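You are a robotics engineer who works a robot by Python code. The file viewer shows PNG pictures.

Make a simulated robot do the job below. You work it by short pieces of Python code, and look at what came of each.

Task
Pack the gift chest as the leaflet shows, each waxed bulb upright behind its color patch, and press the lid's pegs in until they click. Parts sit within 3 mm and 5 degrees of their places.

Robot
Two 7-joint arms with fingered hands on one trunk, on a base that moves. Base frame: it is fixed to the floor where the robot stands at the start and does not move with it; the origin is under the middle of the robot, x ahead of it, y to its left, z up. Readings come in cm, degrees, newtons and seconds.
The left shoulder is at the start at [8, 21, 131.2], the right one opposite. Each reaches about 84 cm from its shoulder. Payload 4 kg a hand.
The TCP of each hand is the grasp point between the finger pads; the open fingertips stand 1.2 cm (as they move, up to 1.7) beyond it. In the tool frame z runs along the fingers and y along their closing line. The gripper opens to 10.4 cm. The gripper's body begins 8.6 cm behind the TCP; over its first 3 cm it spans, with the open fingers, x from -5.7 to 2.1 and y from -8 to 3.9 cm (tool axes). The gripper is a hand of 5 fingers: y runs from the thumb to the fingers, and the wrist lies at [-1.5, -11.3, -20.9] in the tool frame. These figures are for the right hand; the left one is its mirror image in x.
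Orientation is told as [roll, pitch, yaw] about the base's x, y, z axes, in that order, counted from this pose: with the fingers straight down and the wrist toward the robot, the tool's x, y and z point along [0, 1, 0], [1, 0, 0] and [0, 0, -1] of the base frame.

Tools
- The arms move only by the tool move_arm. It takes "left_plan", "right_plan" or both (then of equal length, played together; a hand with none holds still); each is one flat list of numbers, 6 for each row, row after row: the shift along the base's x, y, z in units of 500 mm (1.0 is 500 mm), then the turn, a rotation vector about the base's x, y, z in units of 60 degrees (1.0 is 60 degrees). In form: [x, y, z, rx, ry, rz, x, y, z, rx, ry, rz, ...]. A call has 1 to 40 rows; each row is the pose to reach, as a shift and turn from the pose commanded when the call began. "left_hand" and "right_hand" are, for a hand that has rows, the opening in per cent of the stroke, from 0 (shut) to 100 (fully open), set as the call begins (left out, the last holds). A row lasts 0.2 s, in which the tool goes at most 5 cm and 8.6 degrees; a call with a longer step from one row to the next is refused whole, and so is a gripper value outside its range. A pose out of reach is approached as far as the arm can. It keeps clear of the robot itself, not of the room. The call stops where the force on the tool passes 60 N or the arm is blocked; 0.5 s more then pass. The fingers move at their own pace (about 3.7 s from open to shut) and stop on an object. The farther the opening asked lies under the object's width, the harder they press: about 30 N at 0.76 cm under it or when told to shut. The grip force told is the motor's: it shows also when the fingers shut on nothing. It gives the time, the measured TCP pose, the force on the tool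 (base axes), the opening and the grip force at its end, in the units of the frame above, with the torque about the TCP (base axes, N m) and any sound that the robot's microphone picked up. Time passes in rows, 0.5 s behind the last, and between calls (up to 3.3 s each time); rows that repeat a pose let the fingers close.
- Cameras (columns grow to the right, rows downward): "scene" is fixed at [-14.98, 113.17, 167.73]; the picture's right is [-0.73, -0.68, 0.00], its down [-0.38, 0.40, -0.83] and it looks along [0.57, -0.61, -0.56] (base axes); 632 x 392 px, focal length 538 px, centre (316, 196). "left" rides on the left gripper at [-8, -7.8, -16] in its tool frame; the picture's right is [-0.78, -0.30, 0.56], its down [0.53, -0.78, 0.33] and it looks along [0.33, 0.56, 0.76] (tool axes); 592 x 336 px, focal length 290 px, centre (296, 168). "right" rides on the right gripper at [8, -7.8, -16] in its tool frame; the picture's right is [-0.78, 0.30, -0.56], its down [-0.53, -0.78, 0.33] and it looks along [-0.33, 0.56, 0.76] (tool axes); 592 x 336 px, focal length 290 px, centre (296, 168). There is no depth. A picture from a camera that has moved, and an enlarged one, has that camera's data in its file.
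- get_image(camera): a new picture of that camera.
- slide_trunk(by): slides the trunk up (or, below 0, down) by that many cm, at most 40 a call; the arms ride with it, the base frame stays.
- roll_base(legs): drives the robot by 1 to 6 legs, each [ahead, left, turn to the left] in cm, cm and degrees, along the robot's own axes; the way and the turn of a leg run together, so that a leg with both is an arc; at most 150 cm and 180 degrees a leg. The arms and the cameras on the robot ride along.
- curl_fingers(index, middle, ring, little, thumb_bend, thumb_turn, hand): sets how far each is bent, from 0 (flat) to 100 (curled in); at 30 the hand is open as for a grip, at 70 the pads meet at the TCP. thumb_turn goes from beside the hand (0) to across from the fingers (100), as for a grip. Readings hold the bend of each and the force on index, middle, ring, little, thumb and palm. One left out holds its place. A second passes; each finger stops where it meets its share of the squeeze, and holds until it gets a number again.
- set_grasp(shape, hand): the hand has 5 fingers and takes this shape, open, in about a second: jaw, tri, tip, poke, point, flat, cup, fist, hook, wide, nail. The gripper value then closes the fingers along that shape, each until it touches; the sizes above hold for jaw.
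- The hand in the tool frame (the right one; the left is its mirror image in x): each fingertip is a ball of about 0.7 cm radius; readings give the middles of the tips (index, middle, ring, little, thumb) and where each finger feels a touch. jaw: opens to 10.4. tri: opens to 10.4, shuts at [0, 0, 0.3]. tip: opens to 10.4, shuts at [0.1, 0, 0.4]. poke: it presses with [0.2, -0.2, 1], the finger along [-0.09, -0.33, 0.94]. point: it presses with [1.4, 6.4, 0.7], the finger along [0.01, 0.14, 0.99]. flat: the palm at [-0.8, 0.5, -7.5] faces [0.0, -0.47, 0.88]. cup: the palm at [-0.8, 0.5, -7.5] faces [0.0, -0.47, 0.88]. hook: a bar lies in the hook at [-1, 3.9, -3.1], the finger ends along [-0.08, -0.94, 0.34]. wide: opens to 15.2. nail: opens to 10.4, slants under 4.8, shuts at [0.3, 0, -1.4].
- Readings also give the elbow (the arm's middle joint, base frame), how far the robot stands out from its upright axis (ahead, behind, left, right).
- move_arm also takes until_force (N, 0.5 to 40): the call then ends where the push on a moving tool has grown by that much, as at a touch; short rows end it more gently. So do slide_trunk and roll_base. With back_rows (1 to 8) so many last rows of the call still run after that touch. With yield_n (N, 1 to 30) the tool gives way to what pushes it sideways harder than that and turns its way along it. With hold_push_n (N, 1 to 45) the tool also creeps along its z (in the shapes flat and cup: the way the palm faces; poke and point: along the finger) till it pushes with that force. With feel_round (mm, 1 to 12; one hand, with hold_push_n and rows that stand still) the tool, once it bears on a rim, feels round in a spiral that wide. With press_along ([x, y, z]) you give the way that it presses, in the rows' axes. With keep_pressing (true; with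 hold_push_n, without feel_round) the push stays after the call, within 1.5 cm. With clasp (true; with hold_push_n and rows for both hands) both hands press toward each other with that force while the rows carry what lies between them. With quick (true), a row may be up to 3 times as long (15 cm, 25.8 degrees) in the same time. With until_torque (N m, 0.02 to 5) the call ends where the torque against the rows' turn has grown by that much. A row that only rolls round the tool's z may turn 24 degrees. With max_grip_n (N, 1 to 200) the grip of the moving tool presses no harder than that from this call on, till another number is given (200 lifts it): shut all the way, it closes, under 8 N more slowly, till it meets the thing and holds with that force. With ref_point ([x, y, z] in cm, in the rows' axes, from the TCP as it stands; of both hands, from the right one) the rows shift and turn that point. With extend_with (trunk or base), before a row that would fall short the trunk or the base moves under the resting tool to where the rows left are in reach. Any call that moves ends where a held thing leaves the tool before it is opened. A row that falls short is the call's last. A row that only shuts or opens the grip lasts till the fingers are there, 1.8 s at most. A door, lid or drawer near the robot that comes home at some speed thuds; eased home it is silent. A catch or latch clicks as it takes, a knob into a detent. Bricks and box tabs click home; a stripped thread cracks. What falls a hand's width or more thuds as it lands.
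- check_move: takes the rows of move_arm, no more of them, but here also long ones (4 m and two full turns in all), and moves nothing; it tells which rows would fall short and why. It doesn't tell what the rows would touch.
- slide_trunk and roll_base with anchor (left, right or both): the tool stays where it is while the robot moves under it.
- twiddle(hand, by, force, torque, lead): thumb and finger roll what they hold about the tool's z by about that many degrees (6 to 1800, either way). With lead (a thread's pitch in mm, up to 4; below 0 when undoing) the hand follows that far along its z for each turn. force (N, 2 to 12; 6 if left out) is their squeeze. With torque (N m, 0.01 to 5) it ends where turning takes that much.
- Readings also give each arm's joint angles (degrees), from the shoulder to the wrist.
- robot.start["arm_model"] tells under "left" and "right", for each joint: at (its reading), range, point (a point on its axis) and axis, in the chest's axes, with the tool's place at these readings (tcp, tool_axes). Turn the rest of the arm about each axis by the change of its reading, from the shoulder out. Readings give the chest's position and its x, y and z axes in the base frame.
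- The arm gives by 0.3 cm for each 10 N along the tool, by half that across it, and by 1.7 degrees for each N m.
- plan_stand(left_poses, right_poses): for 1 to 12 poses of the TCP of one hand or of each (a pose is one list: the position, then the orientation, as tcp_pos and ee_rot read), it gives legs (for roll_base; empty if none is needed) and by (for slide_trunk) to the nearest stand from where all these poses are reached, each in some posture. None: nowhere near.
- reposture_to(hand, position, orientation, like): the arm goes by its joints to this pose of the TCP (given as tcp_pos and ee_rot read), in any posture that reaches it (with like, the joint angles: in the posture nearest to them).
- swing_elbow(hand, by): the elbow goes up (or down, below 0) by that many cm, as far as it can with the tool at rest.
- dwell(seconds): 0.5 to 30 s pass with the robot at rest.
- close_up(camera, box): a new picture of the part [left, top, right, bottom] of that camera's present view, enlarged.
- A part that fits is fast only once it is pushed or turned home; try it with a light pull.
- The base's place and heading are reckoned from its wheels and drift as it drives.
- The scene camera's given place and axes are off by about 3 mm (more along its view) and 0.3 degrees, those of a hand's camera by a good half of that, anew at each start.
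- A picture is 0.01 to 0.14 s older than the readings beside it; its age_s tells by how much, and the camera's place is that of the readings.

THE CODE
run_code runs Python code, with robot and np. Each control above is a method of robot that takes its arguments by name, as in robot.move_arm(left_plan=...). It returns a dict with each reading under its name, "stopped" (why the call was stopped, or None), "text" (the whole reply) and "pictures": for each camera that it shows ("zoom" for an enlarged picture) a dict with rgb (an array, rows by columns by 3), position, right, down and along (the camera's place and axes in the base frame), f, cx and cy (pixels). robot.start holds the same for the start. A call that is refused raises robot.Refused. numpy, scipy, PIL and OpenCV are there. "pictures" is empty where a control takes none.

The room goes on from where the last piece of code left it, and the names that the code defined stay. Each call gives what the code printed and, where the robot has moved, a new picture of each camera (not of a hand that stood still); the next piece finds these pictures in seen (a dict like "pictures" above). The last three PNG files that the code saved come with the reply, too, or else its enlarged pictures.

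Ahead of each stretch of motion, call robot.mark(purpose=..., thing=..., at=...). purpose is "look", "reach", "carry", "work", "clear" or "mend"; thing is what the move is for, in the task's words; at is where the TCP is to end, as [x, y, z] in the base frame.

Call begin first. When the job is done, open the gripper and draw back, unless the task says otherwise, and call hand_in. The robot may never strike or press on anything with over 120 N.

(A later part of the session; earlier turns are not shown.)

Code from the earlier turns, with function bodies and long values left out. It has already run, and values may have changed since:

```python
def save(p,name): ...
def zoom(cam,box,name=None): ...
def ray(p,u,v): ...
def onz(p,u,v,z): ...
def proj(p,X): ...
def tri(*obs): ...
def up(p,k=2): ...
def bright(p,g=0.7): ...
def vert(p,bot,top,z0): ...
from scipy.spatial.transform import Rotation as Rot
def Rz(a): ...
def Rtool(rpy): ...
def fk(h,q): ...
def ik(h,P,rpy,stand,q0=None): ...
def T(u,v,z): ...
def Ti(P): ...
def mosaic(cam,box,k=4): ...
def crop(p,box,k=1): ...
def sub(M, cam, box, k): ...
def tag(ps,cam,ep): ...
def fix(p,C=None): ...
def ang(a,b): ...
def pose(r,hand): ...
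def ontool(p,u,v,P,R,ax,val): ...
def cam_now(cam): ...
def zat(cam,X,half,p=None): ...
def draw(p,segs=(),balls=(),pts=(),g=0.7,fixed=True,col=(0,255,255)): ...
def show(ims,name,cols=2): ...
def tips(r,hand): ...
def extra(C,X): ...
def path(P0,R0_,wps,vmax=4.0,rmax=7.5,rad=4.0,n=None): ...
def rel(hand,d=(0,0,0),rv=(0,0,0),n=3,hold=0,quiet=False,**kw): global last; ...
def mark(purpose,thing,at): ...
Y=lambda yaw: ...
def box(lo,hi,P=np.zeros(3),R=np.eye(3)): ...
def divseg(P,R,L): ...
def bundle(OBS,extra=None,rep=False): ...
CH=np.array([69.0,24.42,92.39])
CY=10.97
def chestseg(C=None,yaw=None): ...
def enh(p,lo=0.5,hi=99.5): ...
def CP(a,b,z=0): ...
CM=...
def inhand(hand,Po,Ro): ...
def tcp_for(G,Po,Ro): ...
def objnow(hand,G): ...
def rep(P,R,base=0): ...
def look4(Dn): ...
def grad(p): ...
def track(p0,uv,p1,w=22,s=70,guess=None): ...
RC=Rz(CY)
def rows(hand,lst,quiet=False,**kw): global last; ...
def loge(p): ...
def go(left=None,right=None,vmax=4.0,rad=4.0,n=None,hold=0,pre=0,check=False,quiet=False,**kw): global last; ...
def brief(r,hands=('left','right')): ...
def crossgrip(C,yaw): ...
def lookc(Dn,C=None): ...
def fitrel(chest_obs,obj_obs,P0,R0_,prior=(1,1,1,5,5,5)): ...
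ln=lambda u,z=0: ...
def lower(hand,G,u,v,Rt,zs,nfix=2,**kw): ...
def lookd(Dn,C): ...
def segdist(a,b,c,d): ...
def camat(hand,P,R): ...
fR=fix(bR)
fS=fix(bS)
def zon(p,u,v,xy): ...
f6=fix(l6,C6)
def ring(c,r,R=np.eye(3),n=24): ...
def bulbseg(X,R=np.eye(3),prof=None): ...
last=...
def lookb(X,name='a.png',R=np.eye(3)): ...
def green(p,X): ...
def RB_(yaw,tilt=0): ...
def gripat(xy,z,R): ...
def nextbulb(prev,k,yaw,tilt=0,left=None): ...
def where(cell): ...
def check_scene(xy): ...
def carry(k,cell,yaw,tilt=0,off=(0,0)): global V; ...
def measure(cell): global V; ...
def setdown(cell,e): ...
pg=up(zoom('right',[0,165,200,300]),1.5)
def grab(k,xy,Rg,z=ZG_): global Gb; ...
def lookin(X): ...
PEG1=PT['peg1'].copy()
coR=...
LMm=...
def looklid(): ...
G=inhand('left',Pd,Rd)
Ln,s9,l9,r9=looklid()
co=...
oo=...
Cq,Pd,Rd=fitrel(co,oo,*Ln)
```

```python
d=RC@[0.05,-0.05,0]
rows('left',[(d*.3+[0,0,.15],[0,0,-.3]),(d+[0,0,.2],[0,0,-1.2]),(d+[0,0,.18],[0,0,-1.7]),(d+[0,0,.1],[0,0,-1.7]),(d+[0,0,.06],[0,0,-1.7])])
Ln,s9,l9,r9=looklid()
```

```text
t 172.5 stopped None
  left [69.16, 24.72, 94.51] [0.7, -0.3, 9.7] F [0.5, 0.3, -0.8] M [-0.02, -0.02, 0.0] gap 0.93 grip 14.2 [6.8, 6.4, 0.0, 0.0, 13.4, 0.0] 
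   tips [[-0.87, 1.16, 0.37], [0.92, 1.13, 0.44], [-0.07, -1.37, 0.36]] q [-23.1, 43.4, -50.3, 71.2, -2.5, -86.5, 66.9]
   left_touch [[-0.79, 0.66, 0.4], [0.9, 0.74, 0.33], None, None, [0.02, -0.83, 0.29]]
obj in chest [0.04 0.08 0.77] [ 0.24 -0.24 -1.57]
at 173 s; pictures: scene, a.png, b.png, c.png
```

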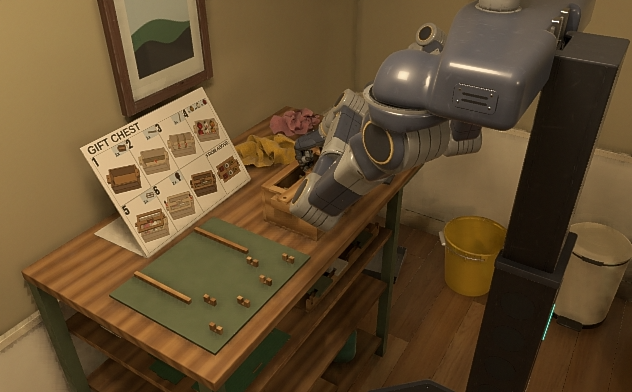

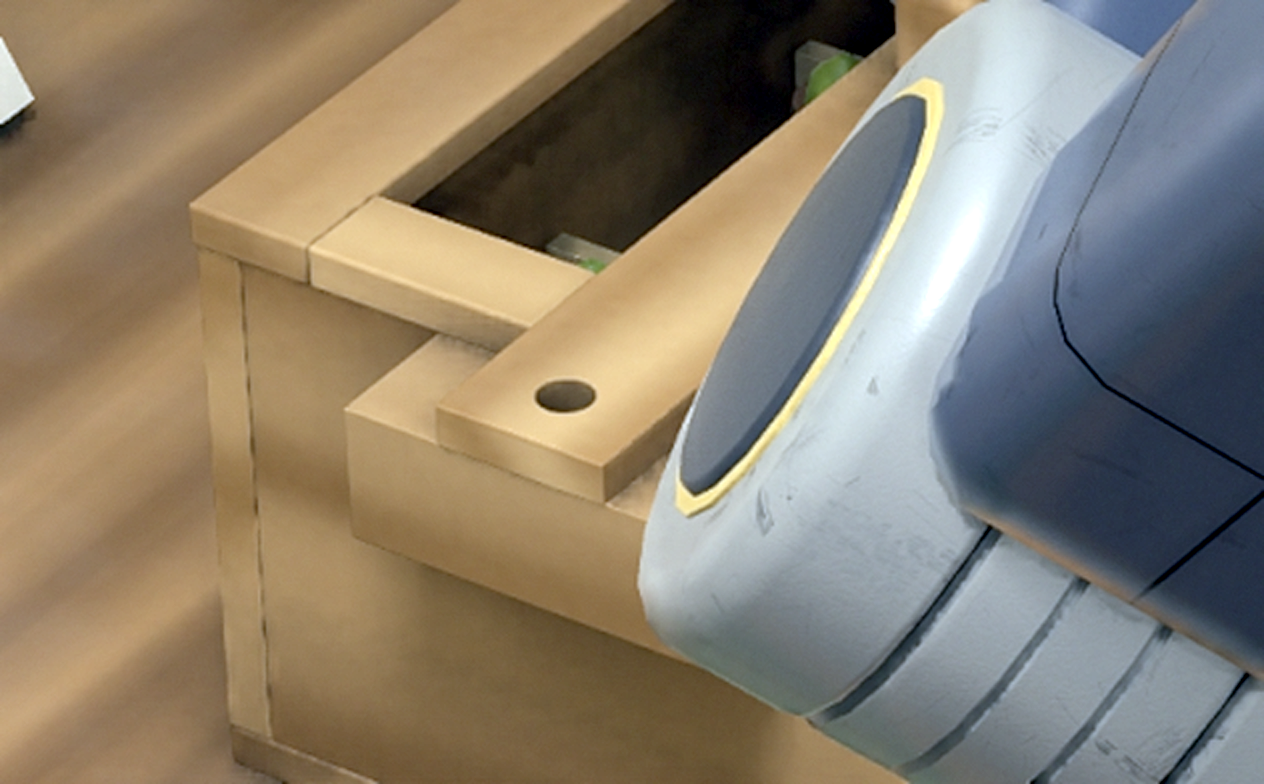

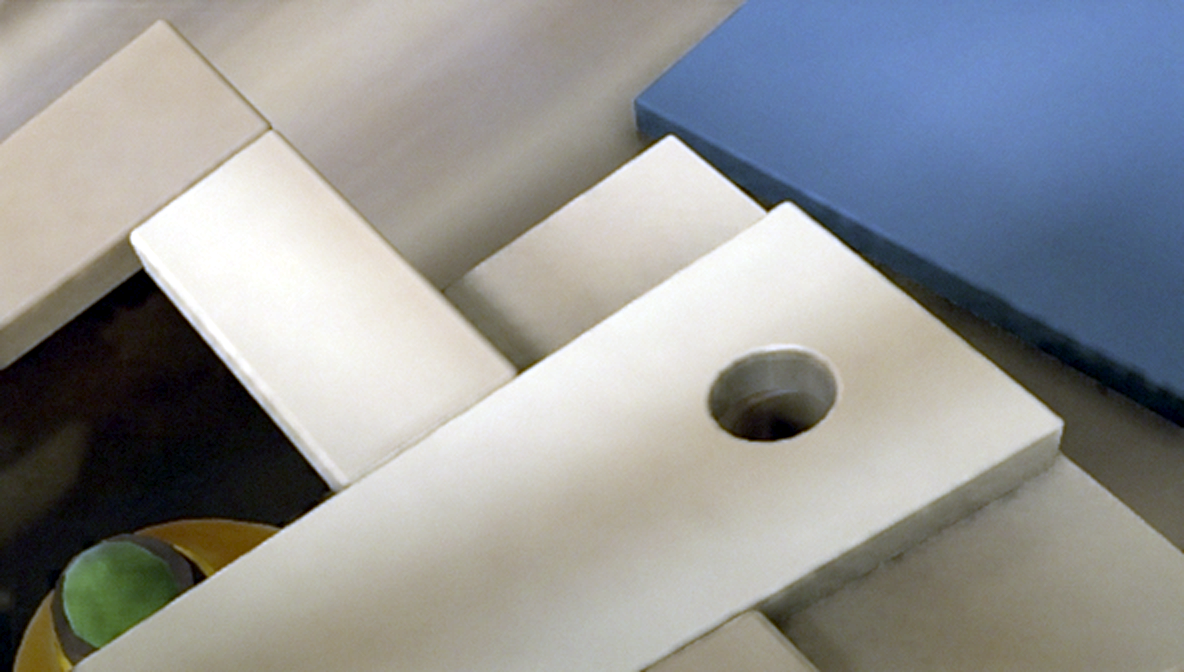

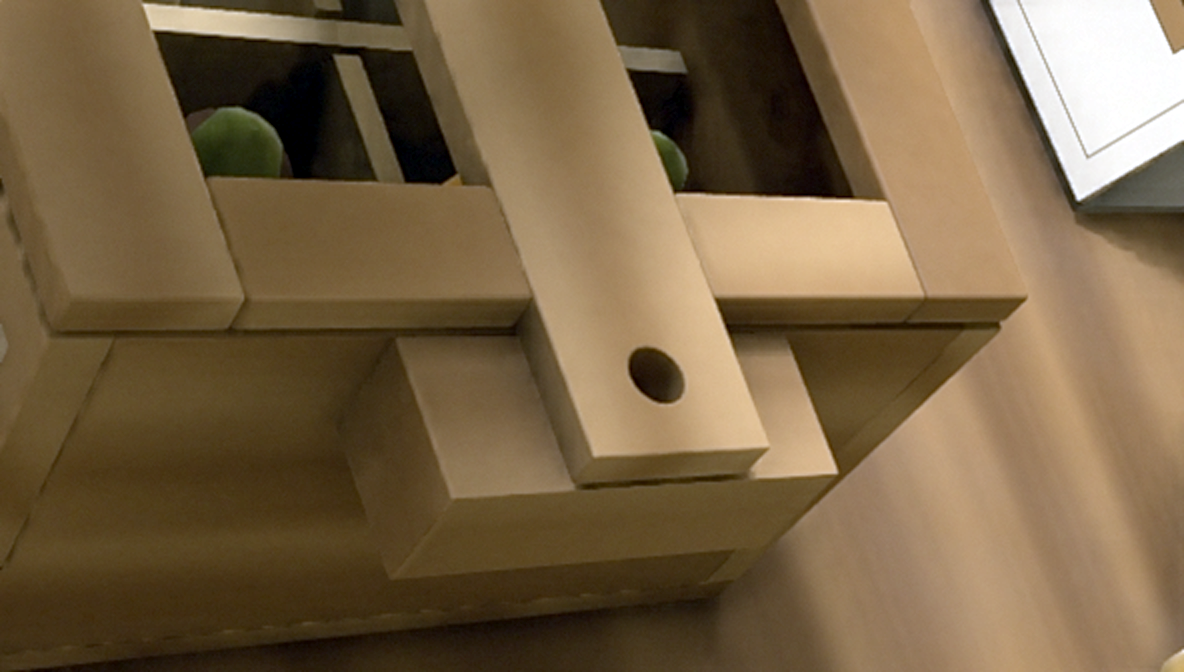

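```python
co=[(s9,'earLB',344,408),(l9,'earRB',671,133),(r9,'topFR',48,338),(r9,'topBR',1003,328),(r9,'earRF',453,499),(r9,'earRB',839,475)]
oo=[(s9,LMm['HL'],565.5,396),(s9,LMm['BL'],188,205),(s9,LMm['tLB'],435,407),(s9,LMm['tLF'],603,467),(l9,LMm['HR'],773.5,392.5),(l9,LMm['tRB'],788,199),(l9,LMm['tRF'],1066,423),
(r9,LMm['HR'],656,374.5),(r9,LMm['tRB'],770,448),(r9,LMm['tRF'],593,457),(r9,LMm['BR'],1028,297),(r9,LMm['FR'],68,296)]
Cq,Pd,Rd=fitrel(co,oo,*Ln); rep(Pd,Rd)
for k in ('HL','HR'): print(k,Rz(-CY)@(Pd+Rd@LMm[k]-CH))
```

```text
res [0.2 0.2 0.6 1.3 0.9 1.3 0.9 1.  1.2 0.9 1.8 0.7 2.  0.6 0.7 1.1 0.3 1.4]
in chest frame [0.02 0.13 0.82] sd [0.02 0.01 0.02 0.07 0.12 0.05] cam [ 0.01  0.01  0.01 -0.    0.01  0.   -0.05  0.03  0.09 -0.07 -0.03 -0.03
 -0.09  0.09 -0.12 -0.08 -0.04 -0.11]
obj in chest [0.02 0.13 0.82] [0.08 0.11 0.19]
HL [-0.02 13.58  0.84]
HR [  0.06 -13.32   0.8 ]
at 173 s; pictures: none, as the robot has not moved
```

```python
d=RC@[-0.02,-0.12,0]
rows('left',[(d,[0,0,-.1]),(d+[0,0,-.1],[0,0,-.1])])
old=(s9,l9,r9); Ln,s9,l9,r9=looklid(); new=dict(zip(map(id,old),(s9,l9,r9)))
def retrack(obs):
    out=[]
    for p,m,u,v in obs:
        a,b_,sc=track(p,(u,v),new[id(p)],w=50,s=30); out.append((new[id(p)],m,a,b_))
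    return out
co,oo=retrack(co),retrack(oo)
Cq,Pd,Rd=fitrel(co,oo,*Ln); rep(Pd,Rd)
for k in ('HL','HR'): print(k,Rz(-CY)@(Pd+Rd@LMm[k]-CH))
```

```text
t 173.1 stopped None
  left [69.17, 24.68, 94.49] [0.6, -0.4, 9.8] F [-0.7, 0.8, 1.4] M [-0.03, -0.01, 0.02] gap 0.93 grip 13.9 [7.1, 6.7, 0.1, 0.0, 13.6, 0.0] 
   tips [[-0.87, 1.16, 0.37], [0.92, 1.13, 0.44], [-0.07, -1.37, 0.36]] q [-23.2, 43.4, -50.3, 71.0, -2.5, -86.5, 67.0]
   left_touch [[-0.77, 0.66, 0.33], [0.88, 0.68, 0.36], None, None, [0.04, -0.94, 0.33]]
obj in chest [0.04 0.03 0.75] [ 0.14 -0.34 -1.47]
res [0.6 0.2 0.2 0.9 0.5 0.7 0.9 0.9 1.4 0.8 1.9 0.5 2.  0.7 0.6 1.5 0.5 1.2]
in chest frame [0.03 0.13 0.81] sd [0.02 0.01 0.02 0.07 0.12 0.05] cam [ 0.01  0.01  0.   -0.    0.01 -0.   -0.04  0.03  0.1  -0.1  -0.05 -0.05
 -0.09  0.11 -0.13 -0.05 -0.03 -0.12]
obj in chest [0.03 0.13 0.81] [0.06 0.04 0.17]
HL [-0.01 13.58  0.83]
HR [  0.07 -13.32   0.8 ]
at 173 s; pictures: scene, a.png, b.png, c.png
```

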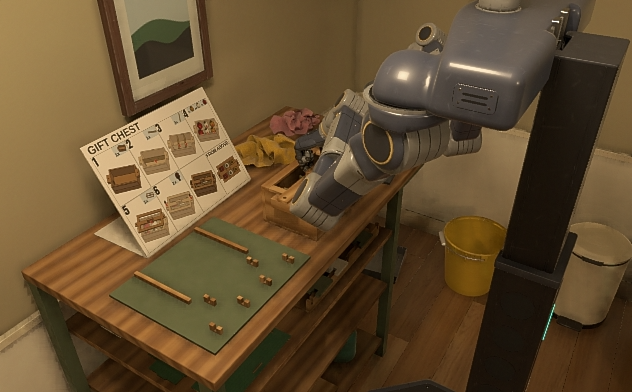

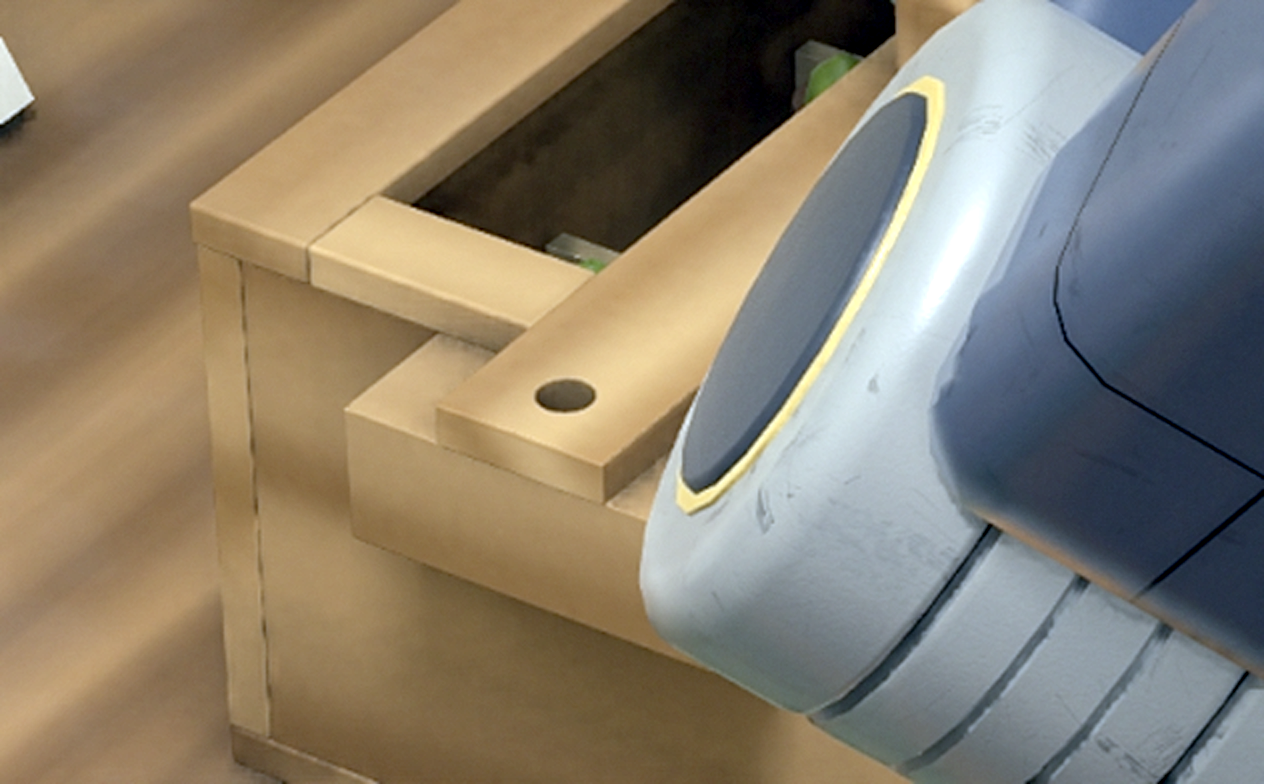

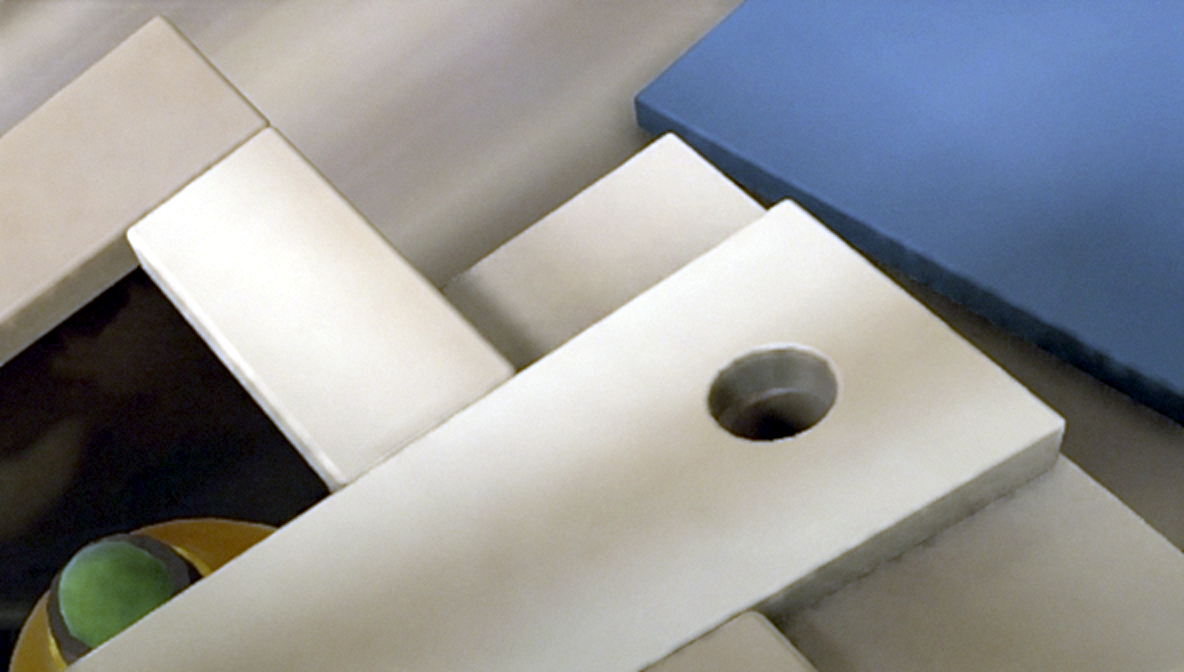

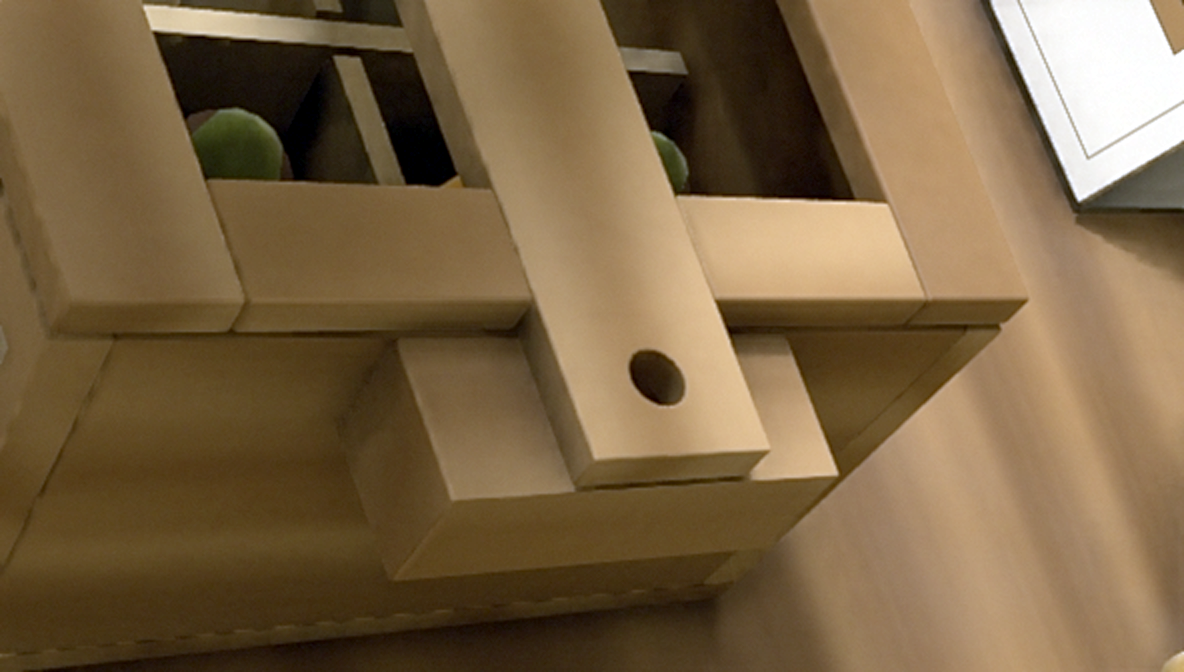

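```python
d=RC@[-0.02,-0.14,0]
rows('left',[(d*.6+[0,0,.05],[0,0,0]),(d+[0,0,.04],[0,0,-.05])])
old=(s9,l9,r9); Ln,s9,l9,r9=looklid(); new=dict(zip(map(id,old),(s9,l9,r9)))
co,oo=retrack(co),retrack(oo)
Cq,Pd,Rd=fitrel(co,oo,*Ln); rep(Pd,Rd)
for k in ('HL','HR'): print(k,Rz(-CY)@(Pd+Rd@LMm[k]-CH))
```

```text
t 173.9 stopped None
  left [69.1, 24.53, 94.57] [0.6, -0.4, 9.8] F [1.3, 0.6, 1.2] M [0.02, -0.02, 0.06] gap 0.97 grip 14.3 [8.6, 6.4, 0.0, 0.0, 14.2, 0.1] 
   tips [[-0.91, 1.18, 0.36], [0.92, 1.13, 0.44], [-0.07, -1.37, 0.36]] q [-23.5, 43.5, -50.3, 70.7, -2.5, -86.5, 67.2]
   left_touch [[-0.91, 0.66, 0.42], [0.92, 0.67, 0.42], None, None, [-0.02, -0.88, 0.33]]
obj in chest [-0.06 -0.1   0.83] [ 0.14 -0.34 -1.47]
res [ 0.8  1.6  3.1 12.9  1.6  2.5  0.4  1.2  0.9  1.   2.4  0.6  2.1  1.5
 10.4  3.6  0.2  4.6]
in chest frame [-0.07 -0.03  0.87] sd [0.02 0.01 0.02 0.08 0.14 0.06] cam [ 0.01  0.01  0.01 -0.    0.   -0.    0.03 -0.04 -0.03 -0.12  0.09 -0.04
 -0.13  0.2  -0.22  0.13  0.07 -0.11]
obj in chest [-0.07 -0.03  0.87] [-0.08  0.15 -0.18]
HL [-0.03 13.42  0.85]
HR [ -0.11 -13.48   0.88]
at 174 s; pictures: scene, a.png, b.png, c.png
```

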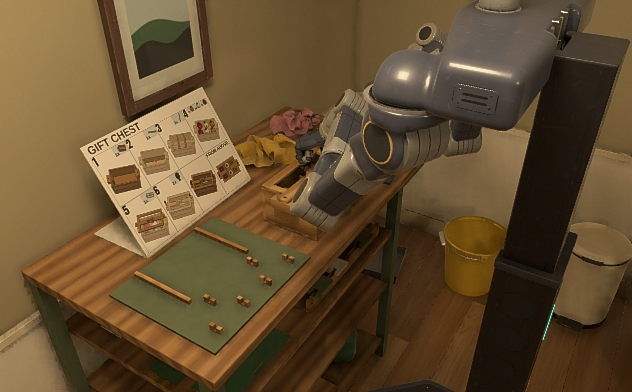

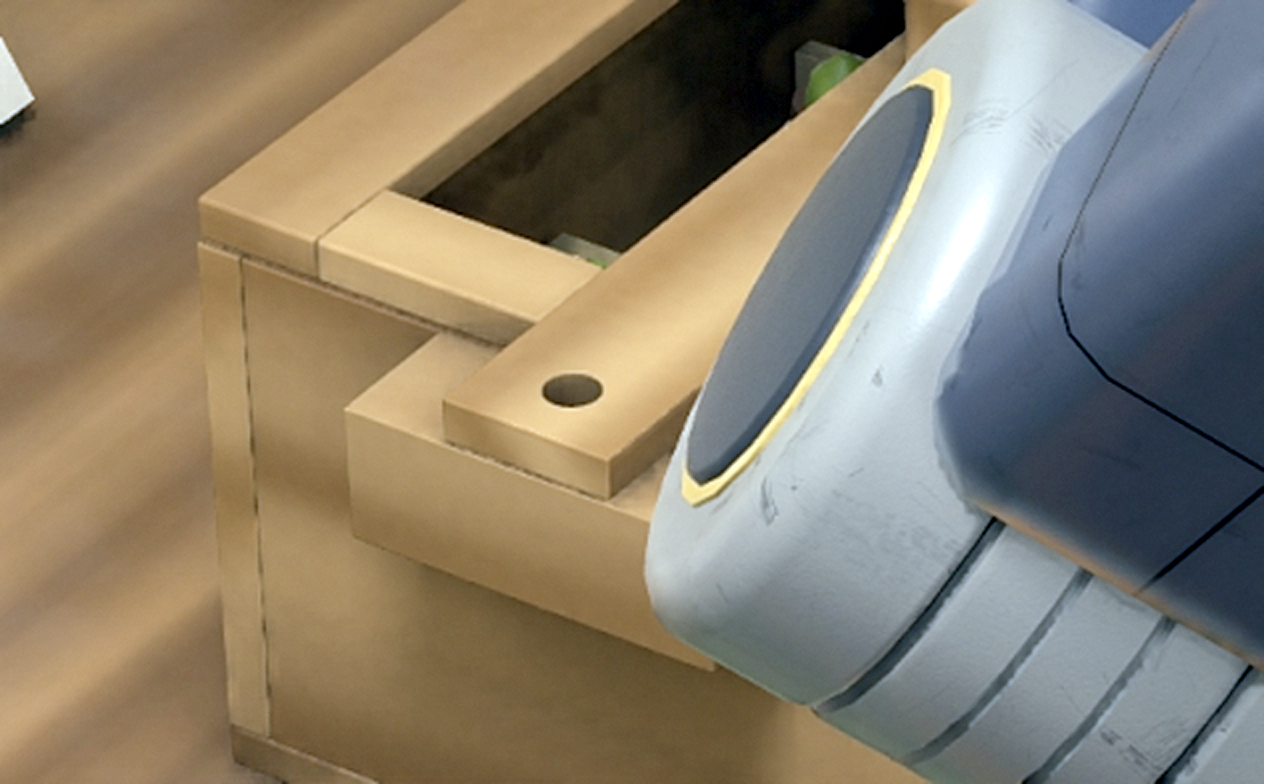

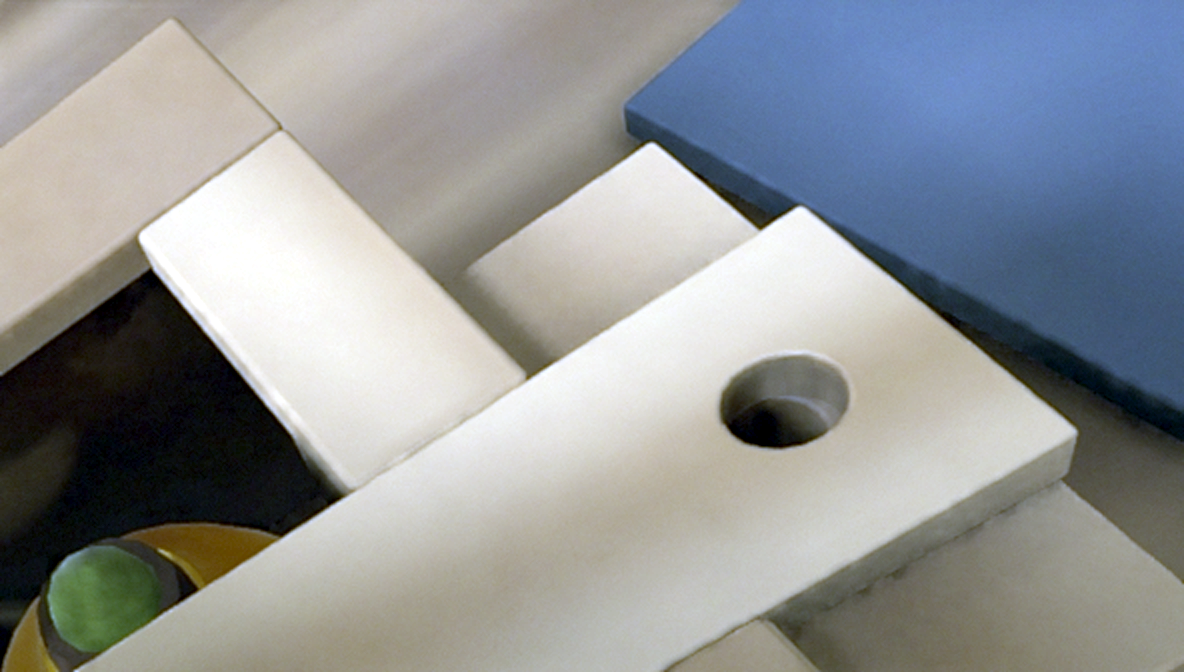

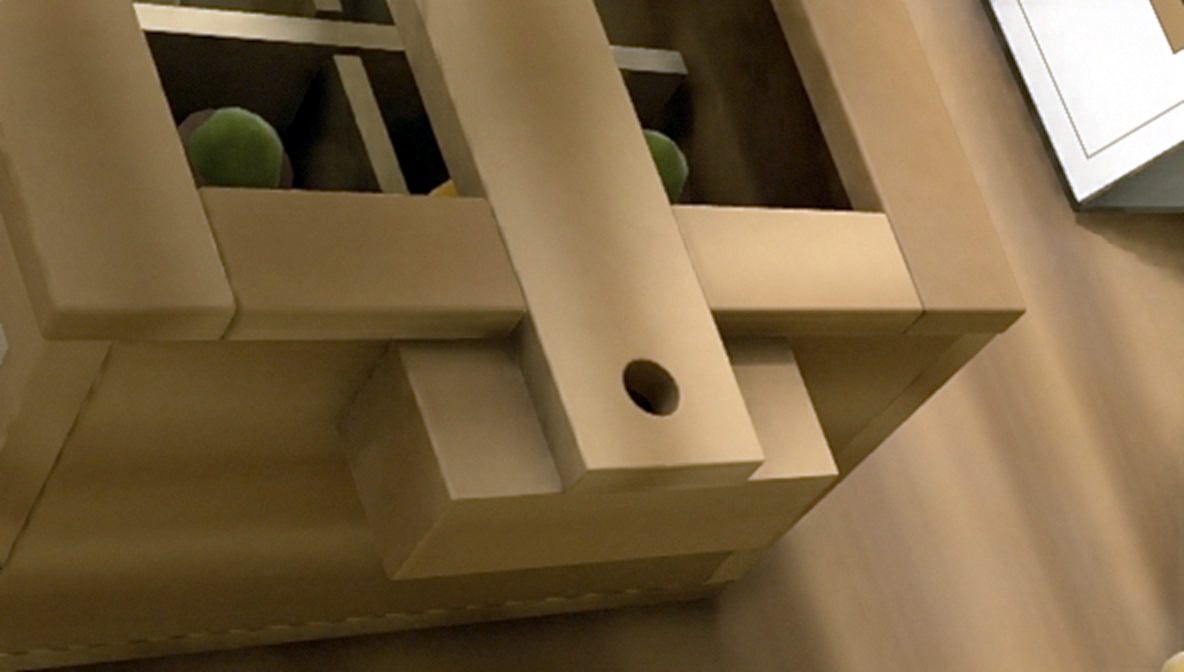

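```python
co=[(s9,'earLB',344,408),(s9,'topBL',197,243),(l9,'earRB',653,140),(r9,'topFR',48,338.5),(r9,'topBR',1003,328.5),(r9,'earRF',453,499.5),(r9,'earRB',839,475.5)]
oo=[(s9,LMm['HL'],572.5,390),(s9,LMm['BL'],196,199),(s9,LMm['tLB'],442,401),(s9,LMm['tLF'],609,460),(l9,LMm['HR'],785.5,399.5),(l9,LMm['tRB'],802,203),(l9,LMm['tRF'],1080,431),
(r9,LMm['HR'],651,387),(r9,LMm['tRB'],765,461),(r9,LMm['tRF'],586,470),(r9,LMm['BR'],1027,310),(r9,LMm['FR'],56,305)]
Cq,Pd,Rd=fitrel(co,oo,*Ln); rep(Pd,Rd)
for k in ('HL','HR'): print(k,Rz(-CY)@(Pd+Rd@LMm[k]-CH))
```

```text
res [0.2 0.1 0.6 0.8 1.5 0.9 0.9 0.8 1.9 1.8 1.  1.  1.4 1.6 0.5 0.8 1.4 0.2
 0.7]
in chest frame [-0.06 -0.05  0.82] sd [0.01 0.01 0.02 0.06 0.12 0.05] cam [ 0.01  0.01  0.01 -0.    0.01  0.    0.03  0.01 -0.06 -0.06  0.04 -0.06
 -0.1   0.09 -0.09 -0.07 -0.04 -0.14]
obj in chest [-0.06 -0.05  0.82] [ 0.11  0.16 -0.17]
HL [-0.02 13.4   0.85]
HR [ -0.11 -13.5    0.79]
at 174 s; pictures: none, as the robot has not moved
```

```python
P,R=pose(last,'left')
wl=[(P+[0,0,6],R),([60,53,100],Y(-58))]
wr=[(np.r_[PEG1[:2],89.5],Y(45))]
if go(left=wl,right=wr,check=True):
    mark('clear','lid',wl[-1][0]); rel('left',n=1,left_hand=32,quiet=True)
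    mark('reach','peg',np.r_[PEG1[:2],86.3]); go(left=wl,right=wr,rad=2.5,right_hand=30)
    p1=up(zat('right',PEG1-[0,0,1.5],74),1.6)
    def pegseg(X,R=np.eye(3),hold=True): return bulbseg(np.array(X),R,prof=[(0,.75),(-.15,.9),(-1.55,.9)]+([(-1.55,1.15),(-3.89,1.15)] if hold else [(-3.8,.4)]))
    show(draw(p1,segs=pegseg(PEG1)),'a.png')
    hs=[zat('scene',CP(0,13.45,.8),20),zat('scene',CP(0,-13.45,.8),20),zat('left',CP(0,13.45,.8),37),zat('left',CP(0,-13.45,.8),37)]
    show([draw(p,segs=ring(CP(0,v,.78),.48)) for p,v in zip(hs,(13.45,-13.45)*2)],'b.png')
    ims=[]
    for p in (fS,f6,fR,fix(pg)):
        u,v=proj(p,PEG1-[0,0,2]); s=3*p['f']/((PEG1-p['position'])@p['along'])
        if v>-s: ims.append(draw(crop(p,[u-s,v-s,u+s,v+s],200/s),segs=pegseg(PEG1),fixed=False))
    show(ims,'c.png')
```

```text
13 every row is in reach
t 179.1 stopped None
  left [59.93, 52.98, 99.99] [0.0, -0.3, -58.2] F [0.4, 0.2, -0.2] M [0.01, 0.03, -0.02] gap 3.35 grip 0.0 [0.1, 0.0, 0.1, 0.1, 0.0, 0.0] 
   tips [[-0.85, 2.38, 0.39], [0.9, 2.43, 0.42], [0.14, -2.43, 0.27]] q [45.8, 29.1, -48.3, 102.2, 55.8, -96.7, -47.5]
  right [66.68, -7.28, 89.47] [-0.2, 0.0, 45.0] F [-1.1, 0.1, 0.5] M [0.03, 0.01, 0.0] gap 2.76 grip 0.0 [0.1, 0.0, 0.0, 0.1, 0.0, 0.0] 
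   tips [[0.03, 2.27, 0.44], [-0.78, -0.38, -4.77], [0.08, -2.41, 0.31]] q [65.6, 23.3, -12.8, 78.1, 42.4, -96.3, -81.0]
at 179 s; pictures: scene, right, left, a.png, b.png, c.png
```

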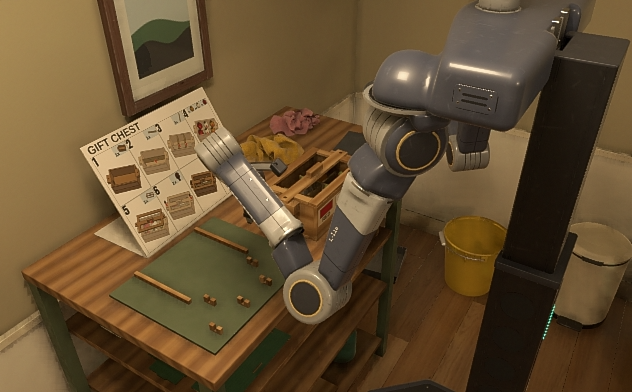

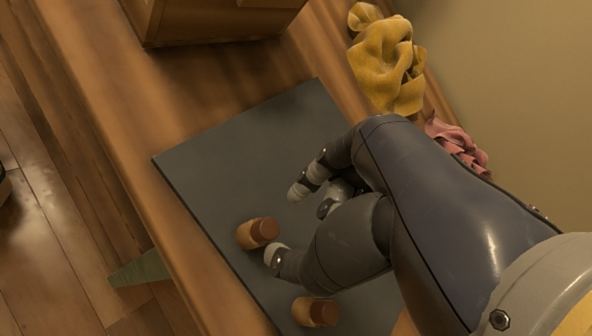

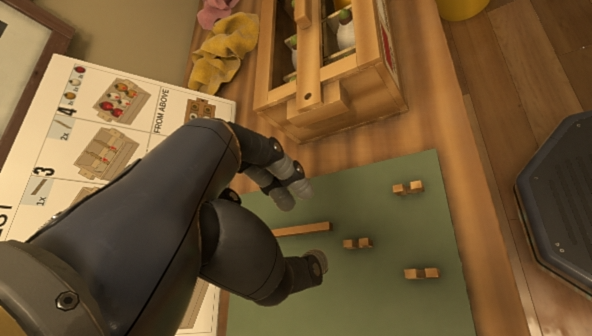

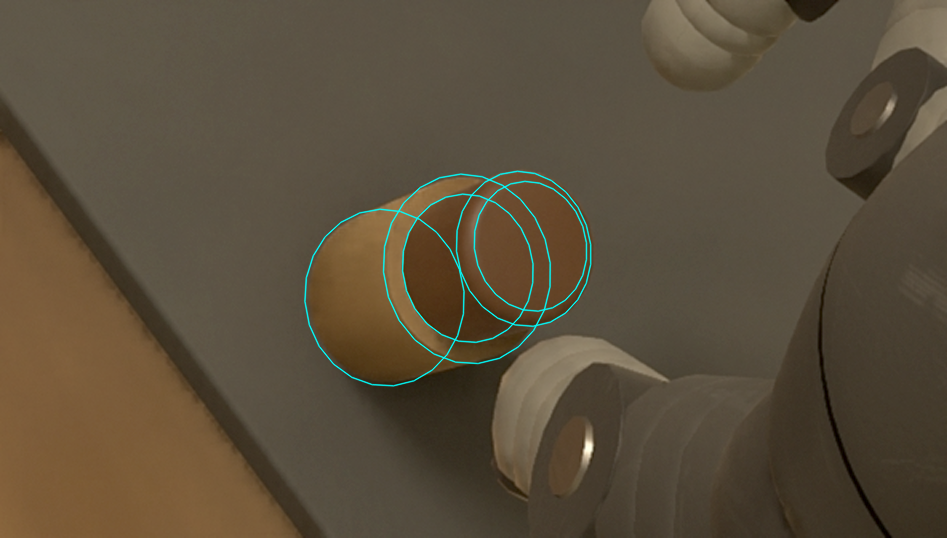

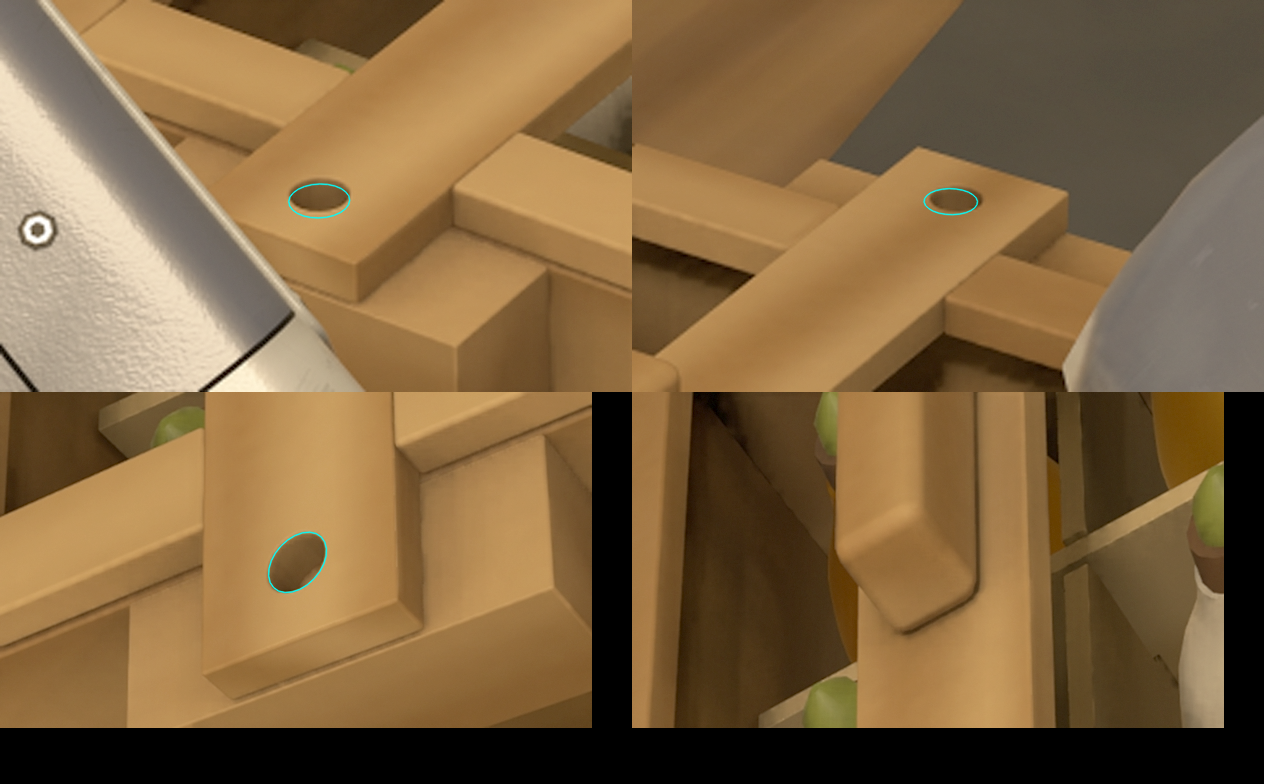

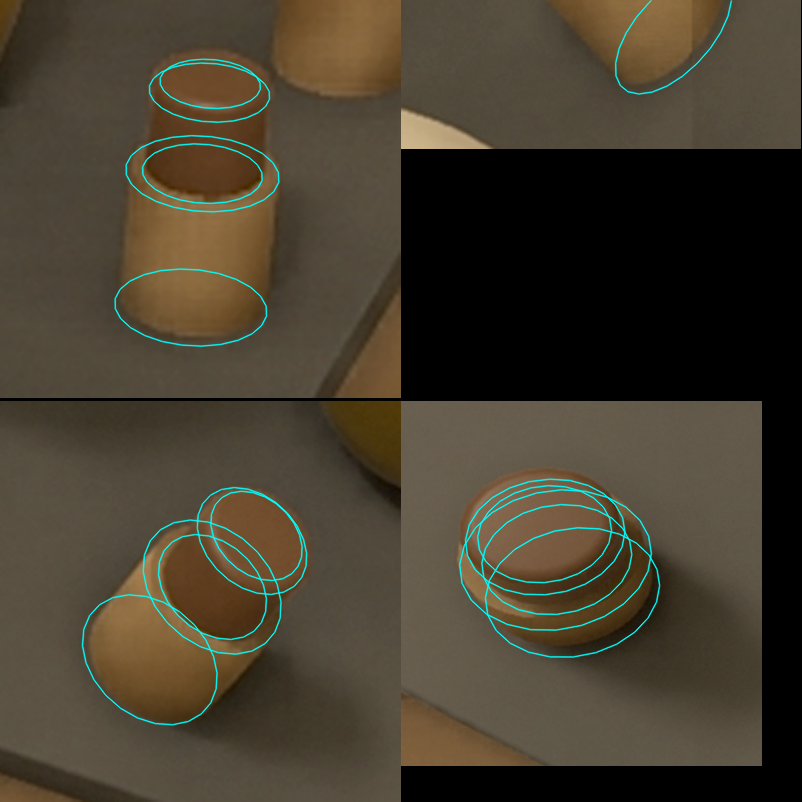

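```python
p2=zat('right',np.array([69.5,-15.1,86]),37)
go(right=[(np.r_[PEG1[:2],86.3],Y(45))],vmax=1.6)
p1=up(zat('right',PEG1-[0,0,1],74),1.6); P,R=pose(last,'right')
show([draw(p1,segs=pegseg(PEG1),pts=[P+R@[0,y,.37] for y in (-2.3,0,2.3)]),draw(p2,segs=pegseg([69.5,-15.1,86.44]))],'a.png',cols=1)
```

```text
t 180.4 stopped None
  right [66.91, -7.57, 86.33] [0.0, 0.1, 45.1] F [0.9, -0.1, 0.5] M [-0.01, -0.03, 0.02] gap 2.76 grip 0.1 [0.0, 0.0, 0.0, 0.0, 0.1, 0.0] 
   tips [[0.03, 2.27, 0.44], [-0.78, -0.38, -4.77], [0.08, -2.41, 0.31]] q [65.4, 22.5, -12.7, 72.9, 41.9, -91.9, -84.7]
at 180 s; pictures: scene, right, a.png
```

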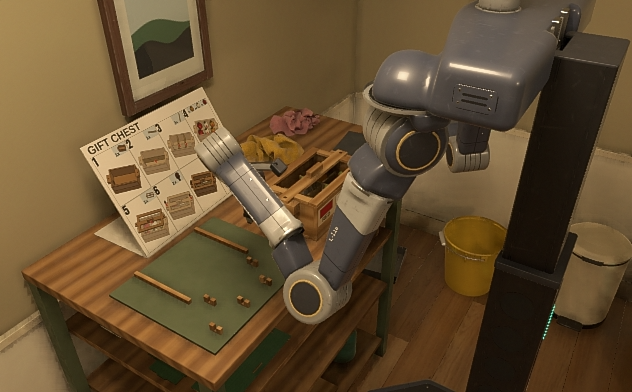

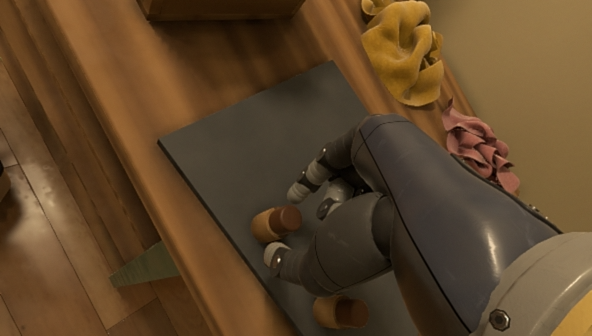

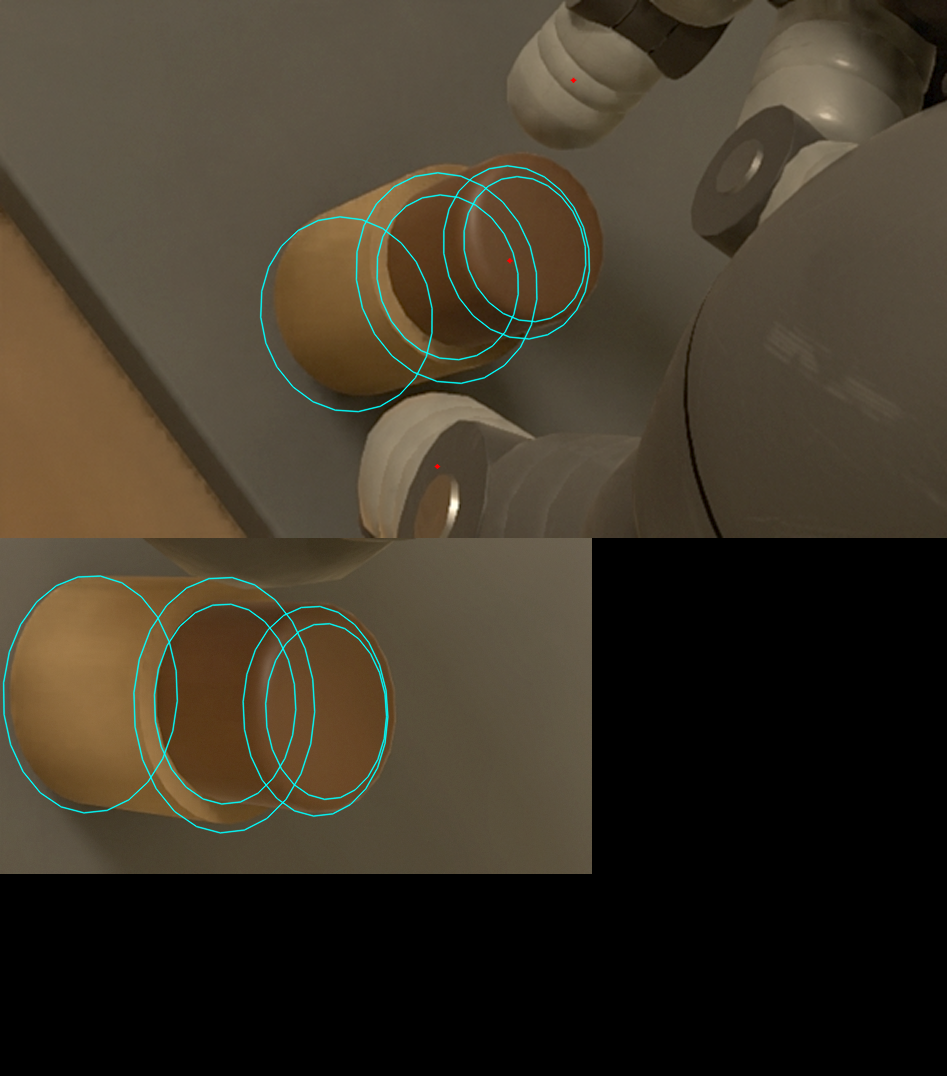

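```python
rel('right',n=1,right_hand=0,max_grip_n=10)
def lookpeg(H,left=True):
    a=up(zat('right',H+[0,0,1.5],62),1); s=zat('scene',H+[0,0,2],20); L=[a,s]+([zat('left',H+[0,0,2],49)] if left else [])
    show([draw(enh(p),segs=[],g=1) for p in L],'a.png'); return L
if last['right_finger forces'][4]>5:
    P,R=pose(last,'right'); HL=CP(0,13.43,.78)
    w=[(np.r_[P[:2],100.8],R),(np.r_[HL[:2],100.8],Y(45)),(np.r_[HL[:2],97.4],Y(45))]
    if go(right=w,check=True):
        mark('carry','peg',np.r_[HL[:2],95]); go(right=w,vmax=3.5,rad=3,hold=1)
        L=lookpeg(HL)
```

```text
t 181.9 stopped None
  right [66.95, -7.58, 86.35] [-0.1, 0.1, 45.1] F [0.8, -0.2, -0.5] M [-0.01, -0.01, -0.02] gap 0.94 grip 10.5 [10.6, 0.1, 0.0, 0.0, 9.8, 0.0] 
   tips [[0.18, 1.27, 0.49], [-0.81, -0.28, -5.26], [-0.04, -1.31, 0.29]] q [65.4, 22.5, -12.7, 72.9, 41.9, -91.9, -84.7]
   left_mean force [-0.17, 0.01, -0.07]
   right_mean force [0.58, 0.32, 0.35]
   right_touch [[0.19, 0.88, 0.51], None, None, None, [0.06, -0.92, 0.37]]
18 every row is in reach
t 187.1 stopped None
  right [66.35, 37.47, 97.44] [0.4, -0.4, 45.0] F [-0.1, 0.5, 0.1] M [0.01, 0.03, -0.01] gap 0.95 grip 10.2 [9.6, 0.0, 0.0, 0.0, 9.8, 0.0] 
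   tips [[0.18, 1.27, 0.49], [-0.75, -0.15, -5.96], [0.07, -1.52, 0.3]] q [12.2, 20.7, -40.4, 102.6, 15.3, -80.5, 0.0]
   right_touch [[0.21, 0.76, 0.49], None, None, None, [0.12, -0.85, 0.28]]
at 187 s; pictures: scene, right, a.png
```

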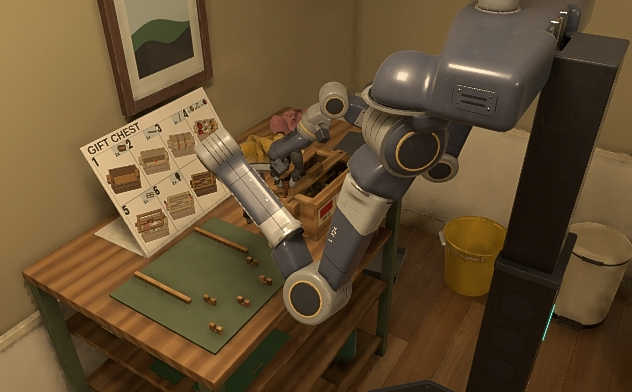

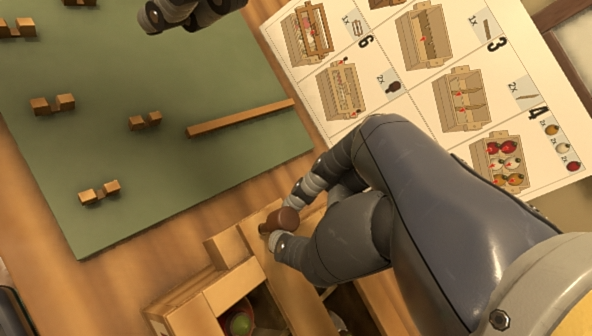

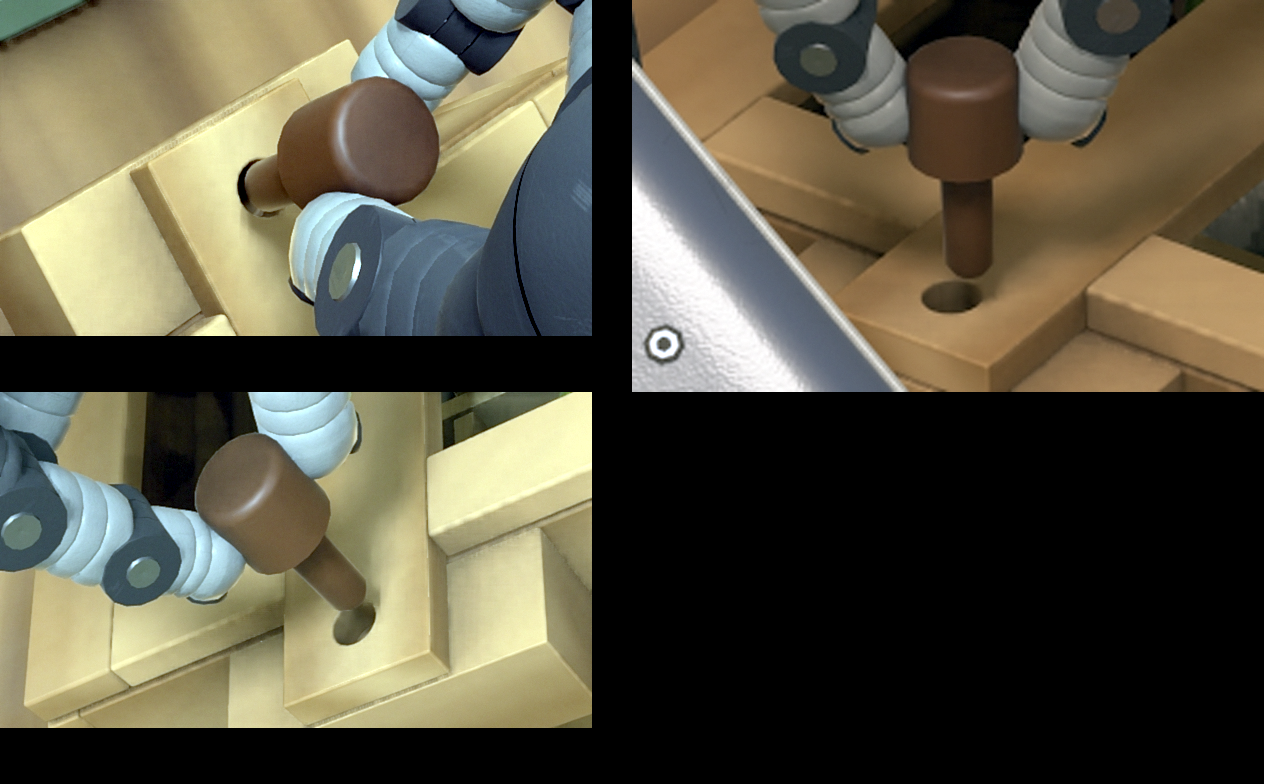

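```python
def pegfit(L,H,holes,tip,top):
    fs=[]
    for p,h_ in zip(L,holes):
        f=fix(p)
        if h_ is not None:
            d=np.array(h_)-proj(f,H); f['cx']+=d[0]; f['cy']+=d[1]
        fs.append(f)
    A,e1=tri(*[(f,*t) for f,t in zip(fs,tip) if t]); B_,e2=tri(*[(f,*t) for f,t in zip(fs,top) if t])
    ax=(B_-A)/np.linalg.norm(B_-A); print('tip',RC.T@(A-CH),np.round(e1,2),'top',RC.T@(B_-CH),np.round(e2,2),'len',np.linalg.norm(B_-A),'tilt',np.degrees(RC.T@ax)[:2])
    Rp=Rot.align_vectors([ax],[[0,0,1]])[0].as_matrix()
    show([draw(up(crop(enh(f),[*(proj(f,(A+B_)/2)-160),*(proj(f,(A+B_)/2)+160)]),1.5),segs=ring(A,.39,Rp)+ring(B_,.75,Rp)+ring(B_-ax*1.55,.9,Rp)+ring(H,.48),g=1,fixed=False) for f in fs],'b.png',cols=3)
    return A,Rp
HL=CP(0.0,13.38,.8)
A,Rp=pegfit(L,HL,[(263,188),(951-632,297),(354,624-392)],[(270,183),(968.5-632,260),(349,592-392)],[(390,141),(962-632,62),(234,476-392)])
```

```text
tip [-0.42 13.47  1.72] [0.05 0.02 0.04] top [-0.42 13.43  5.29] [0.01 0.02 0.02] len 3.56466567190452 tilt [ 0.07 -0.68]
at 187 s; pictures: b.png
```

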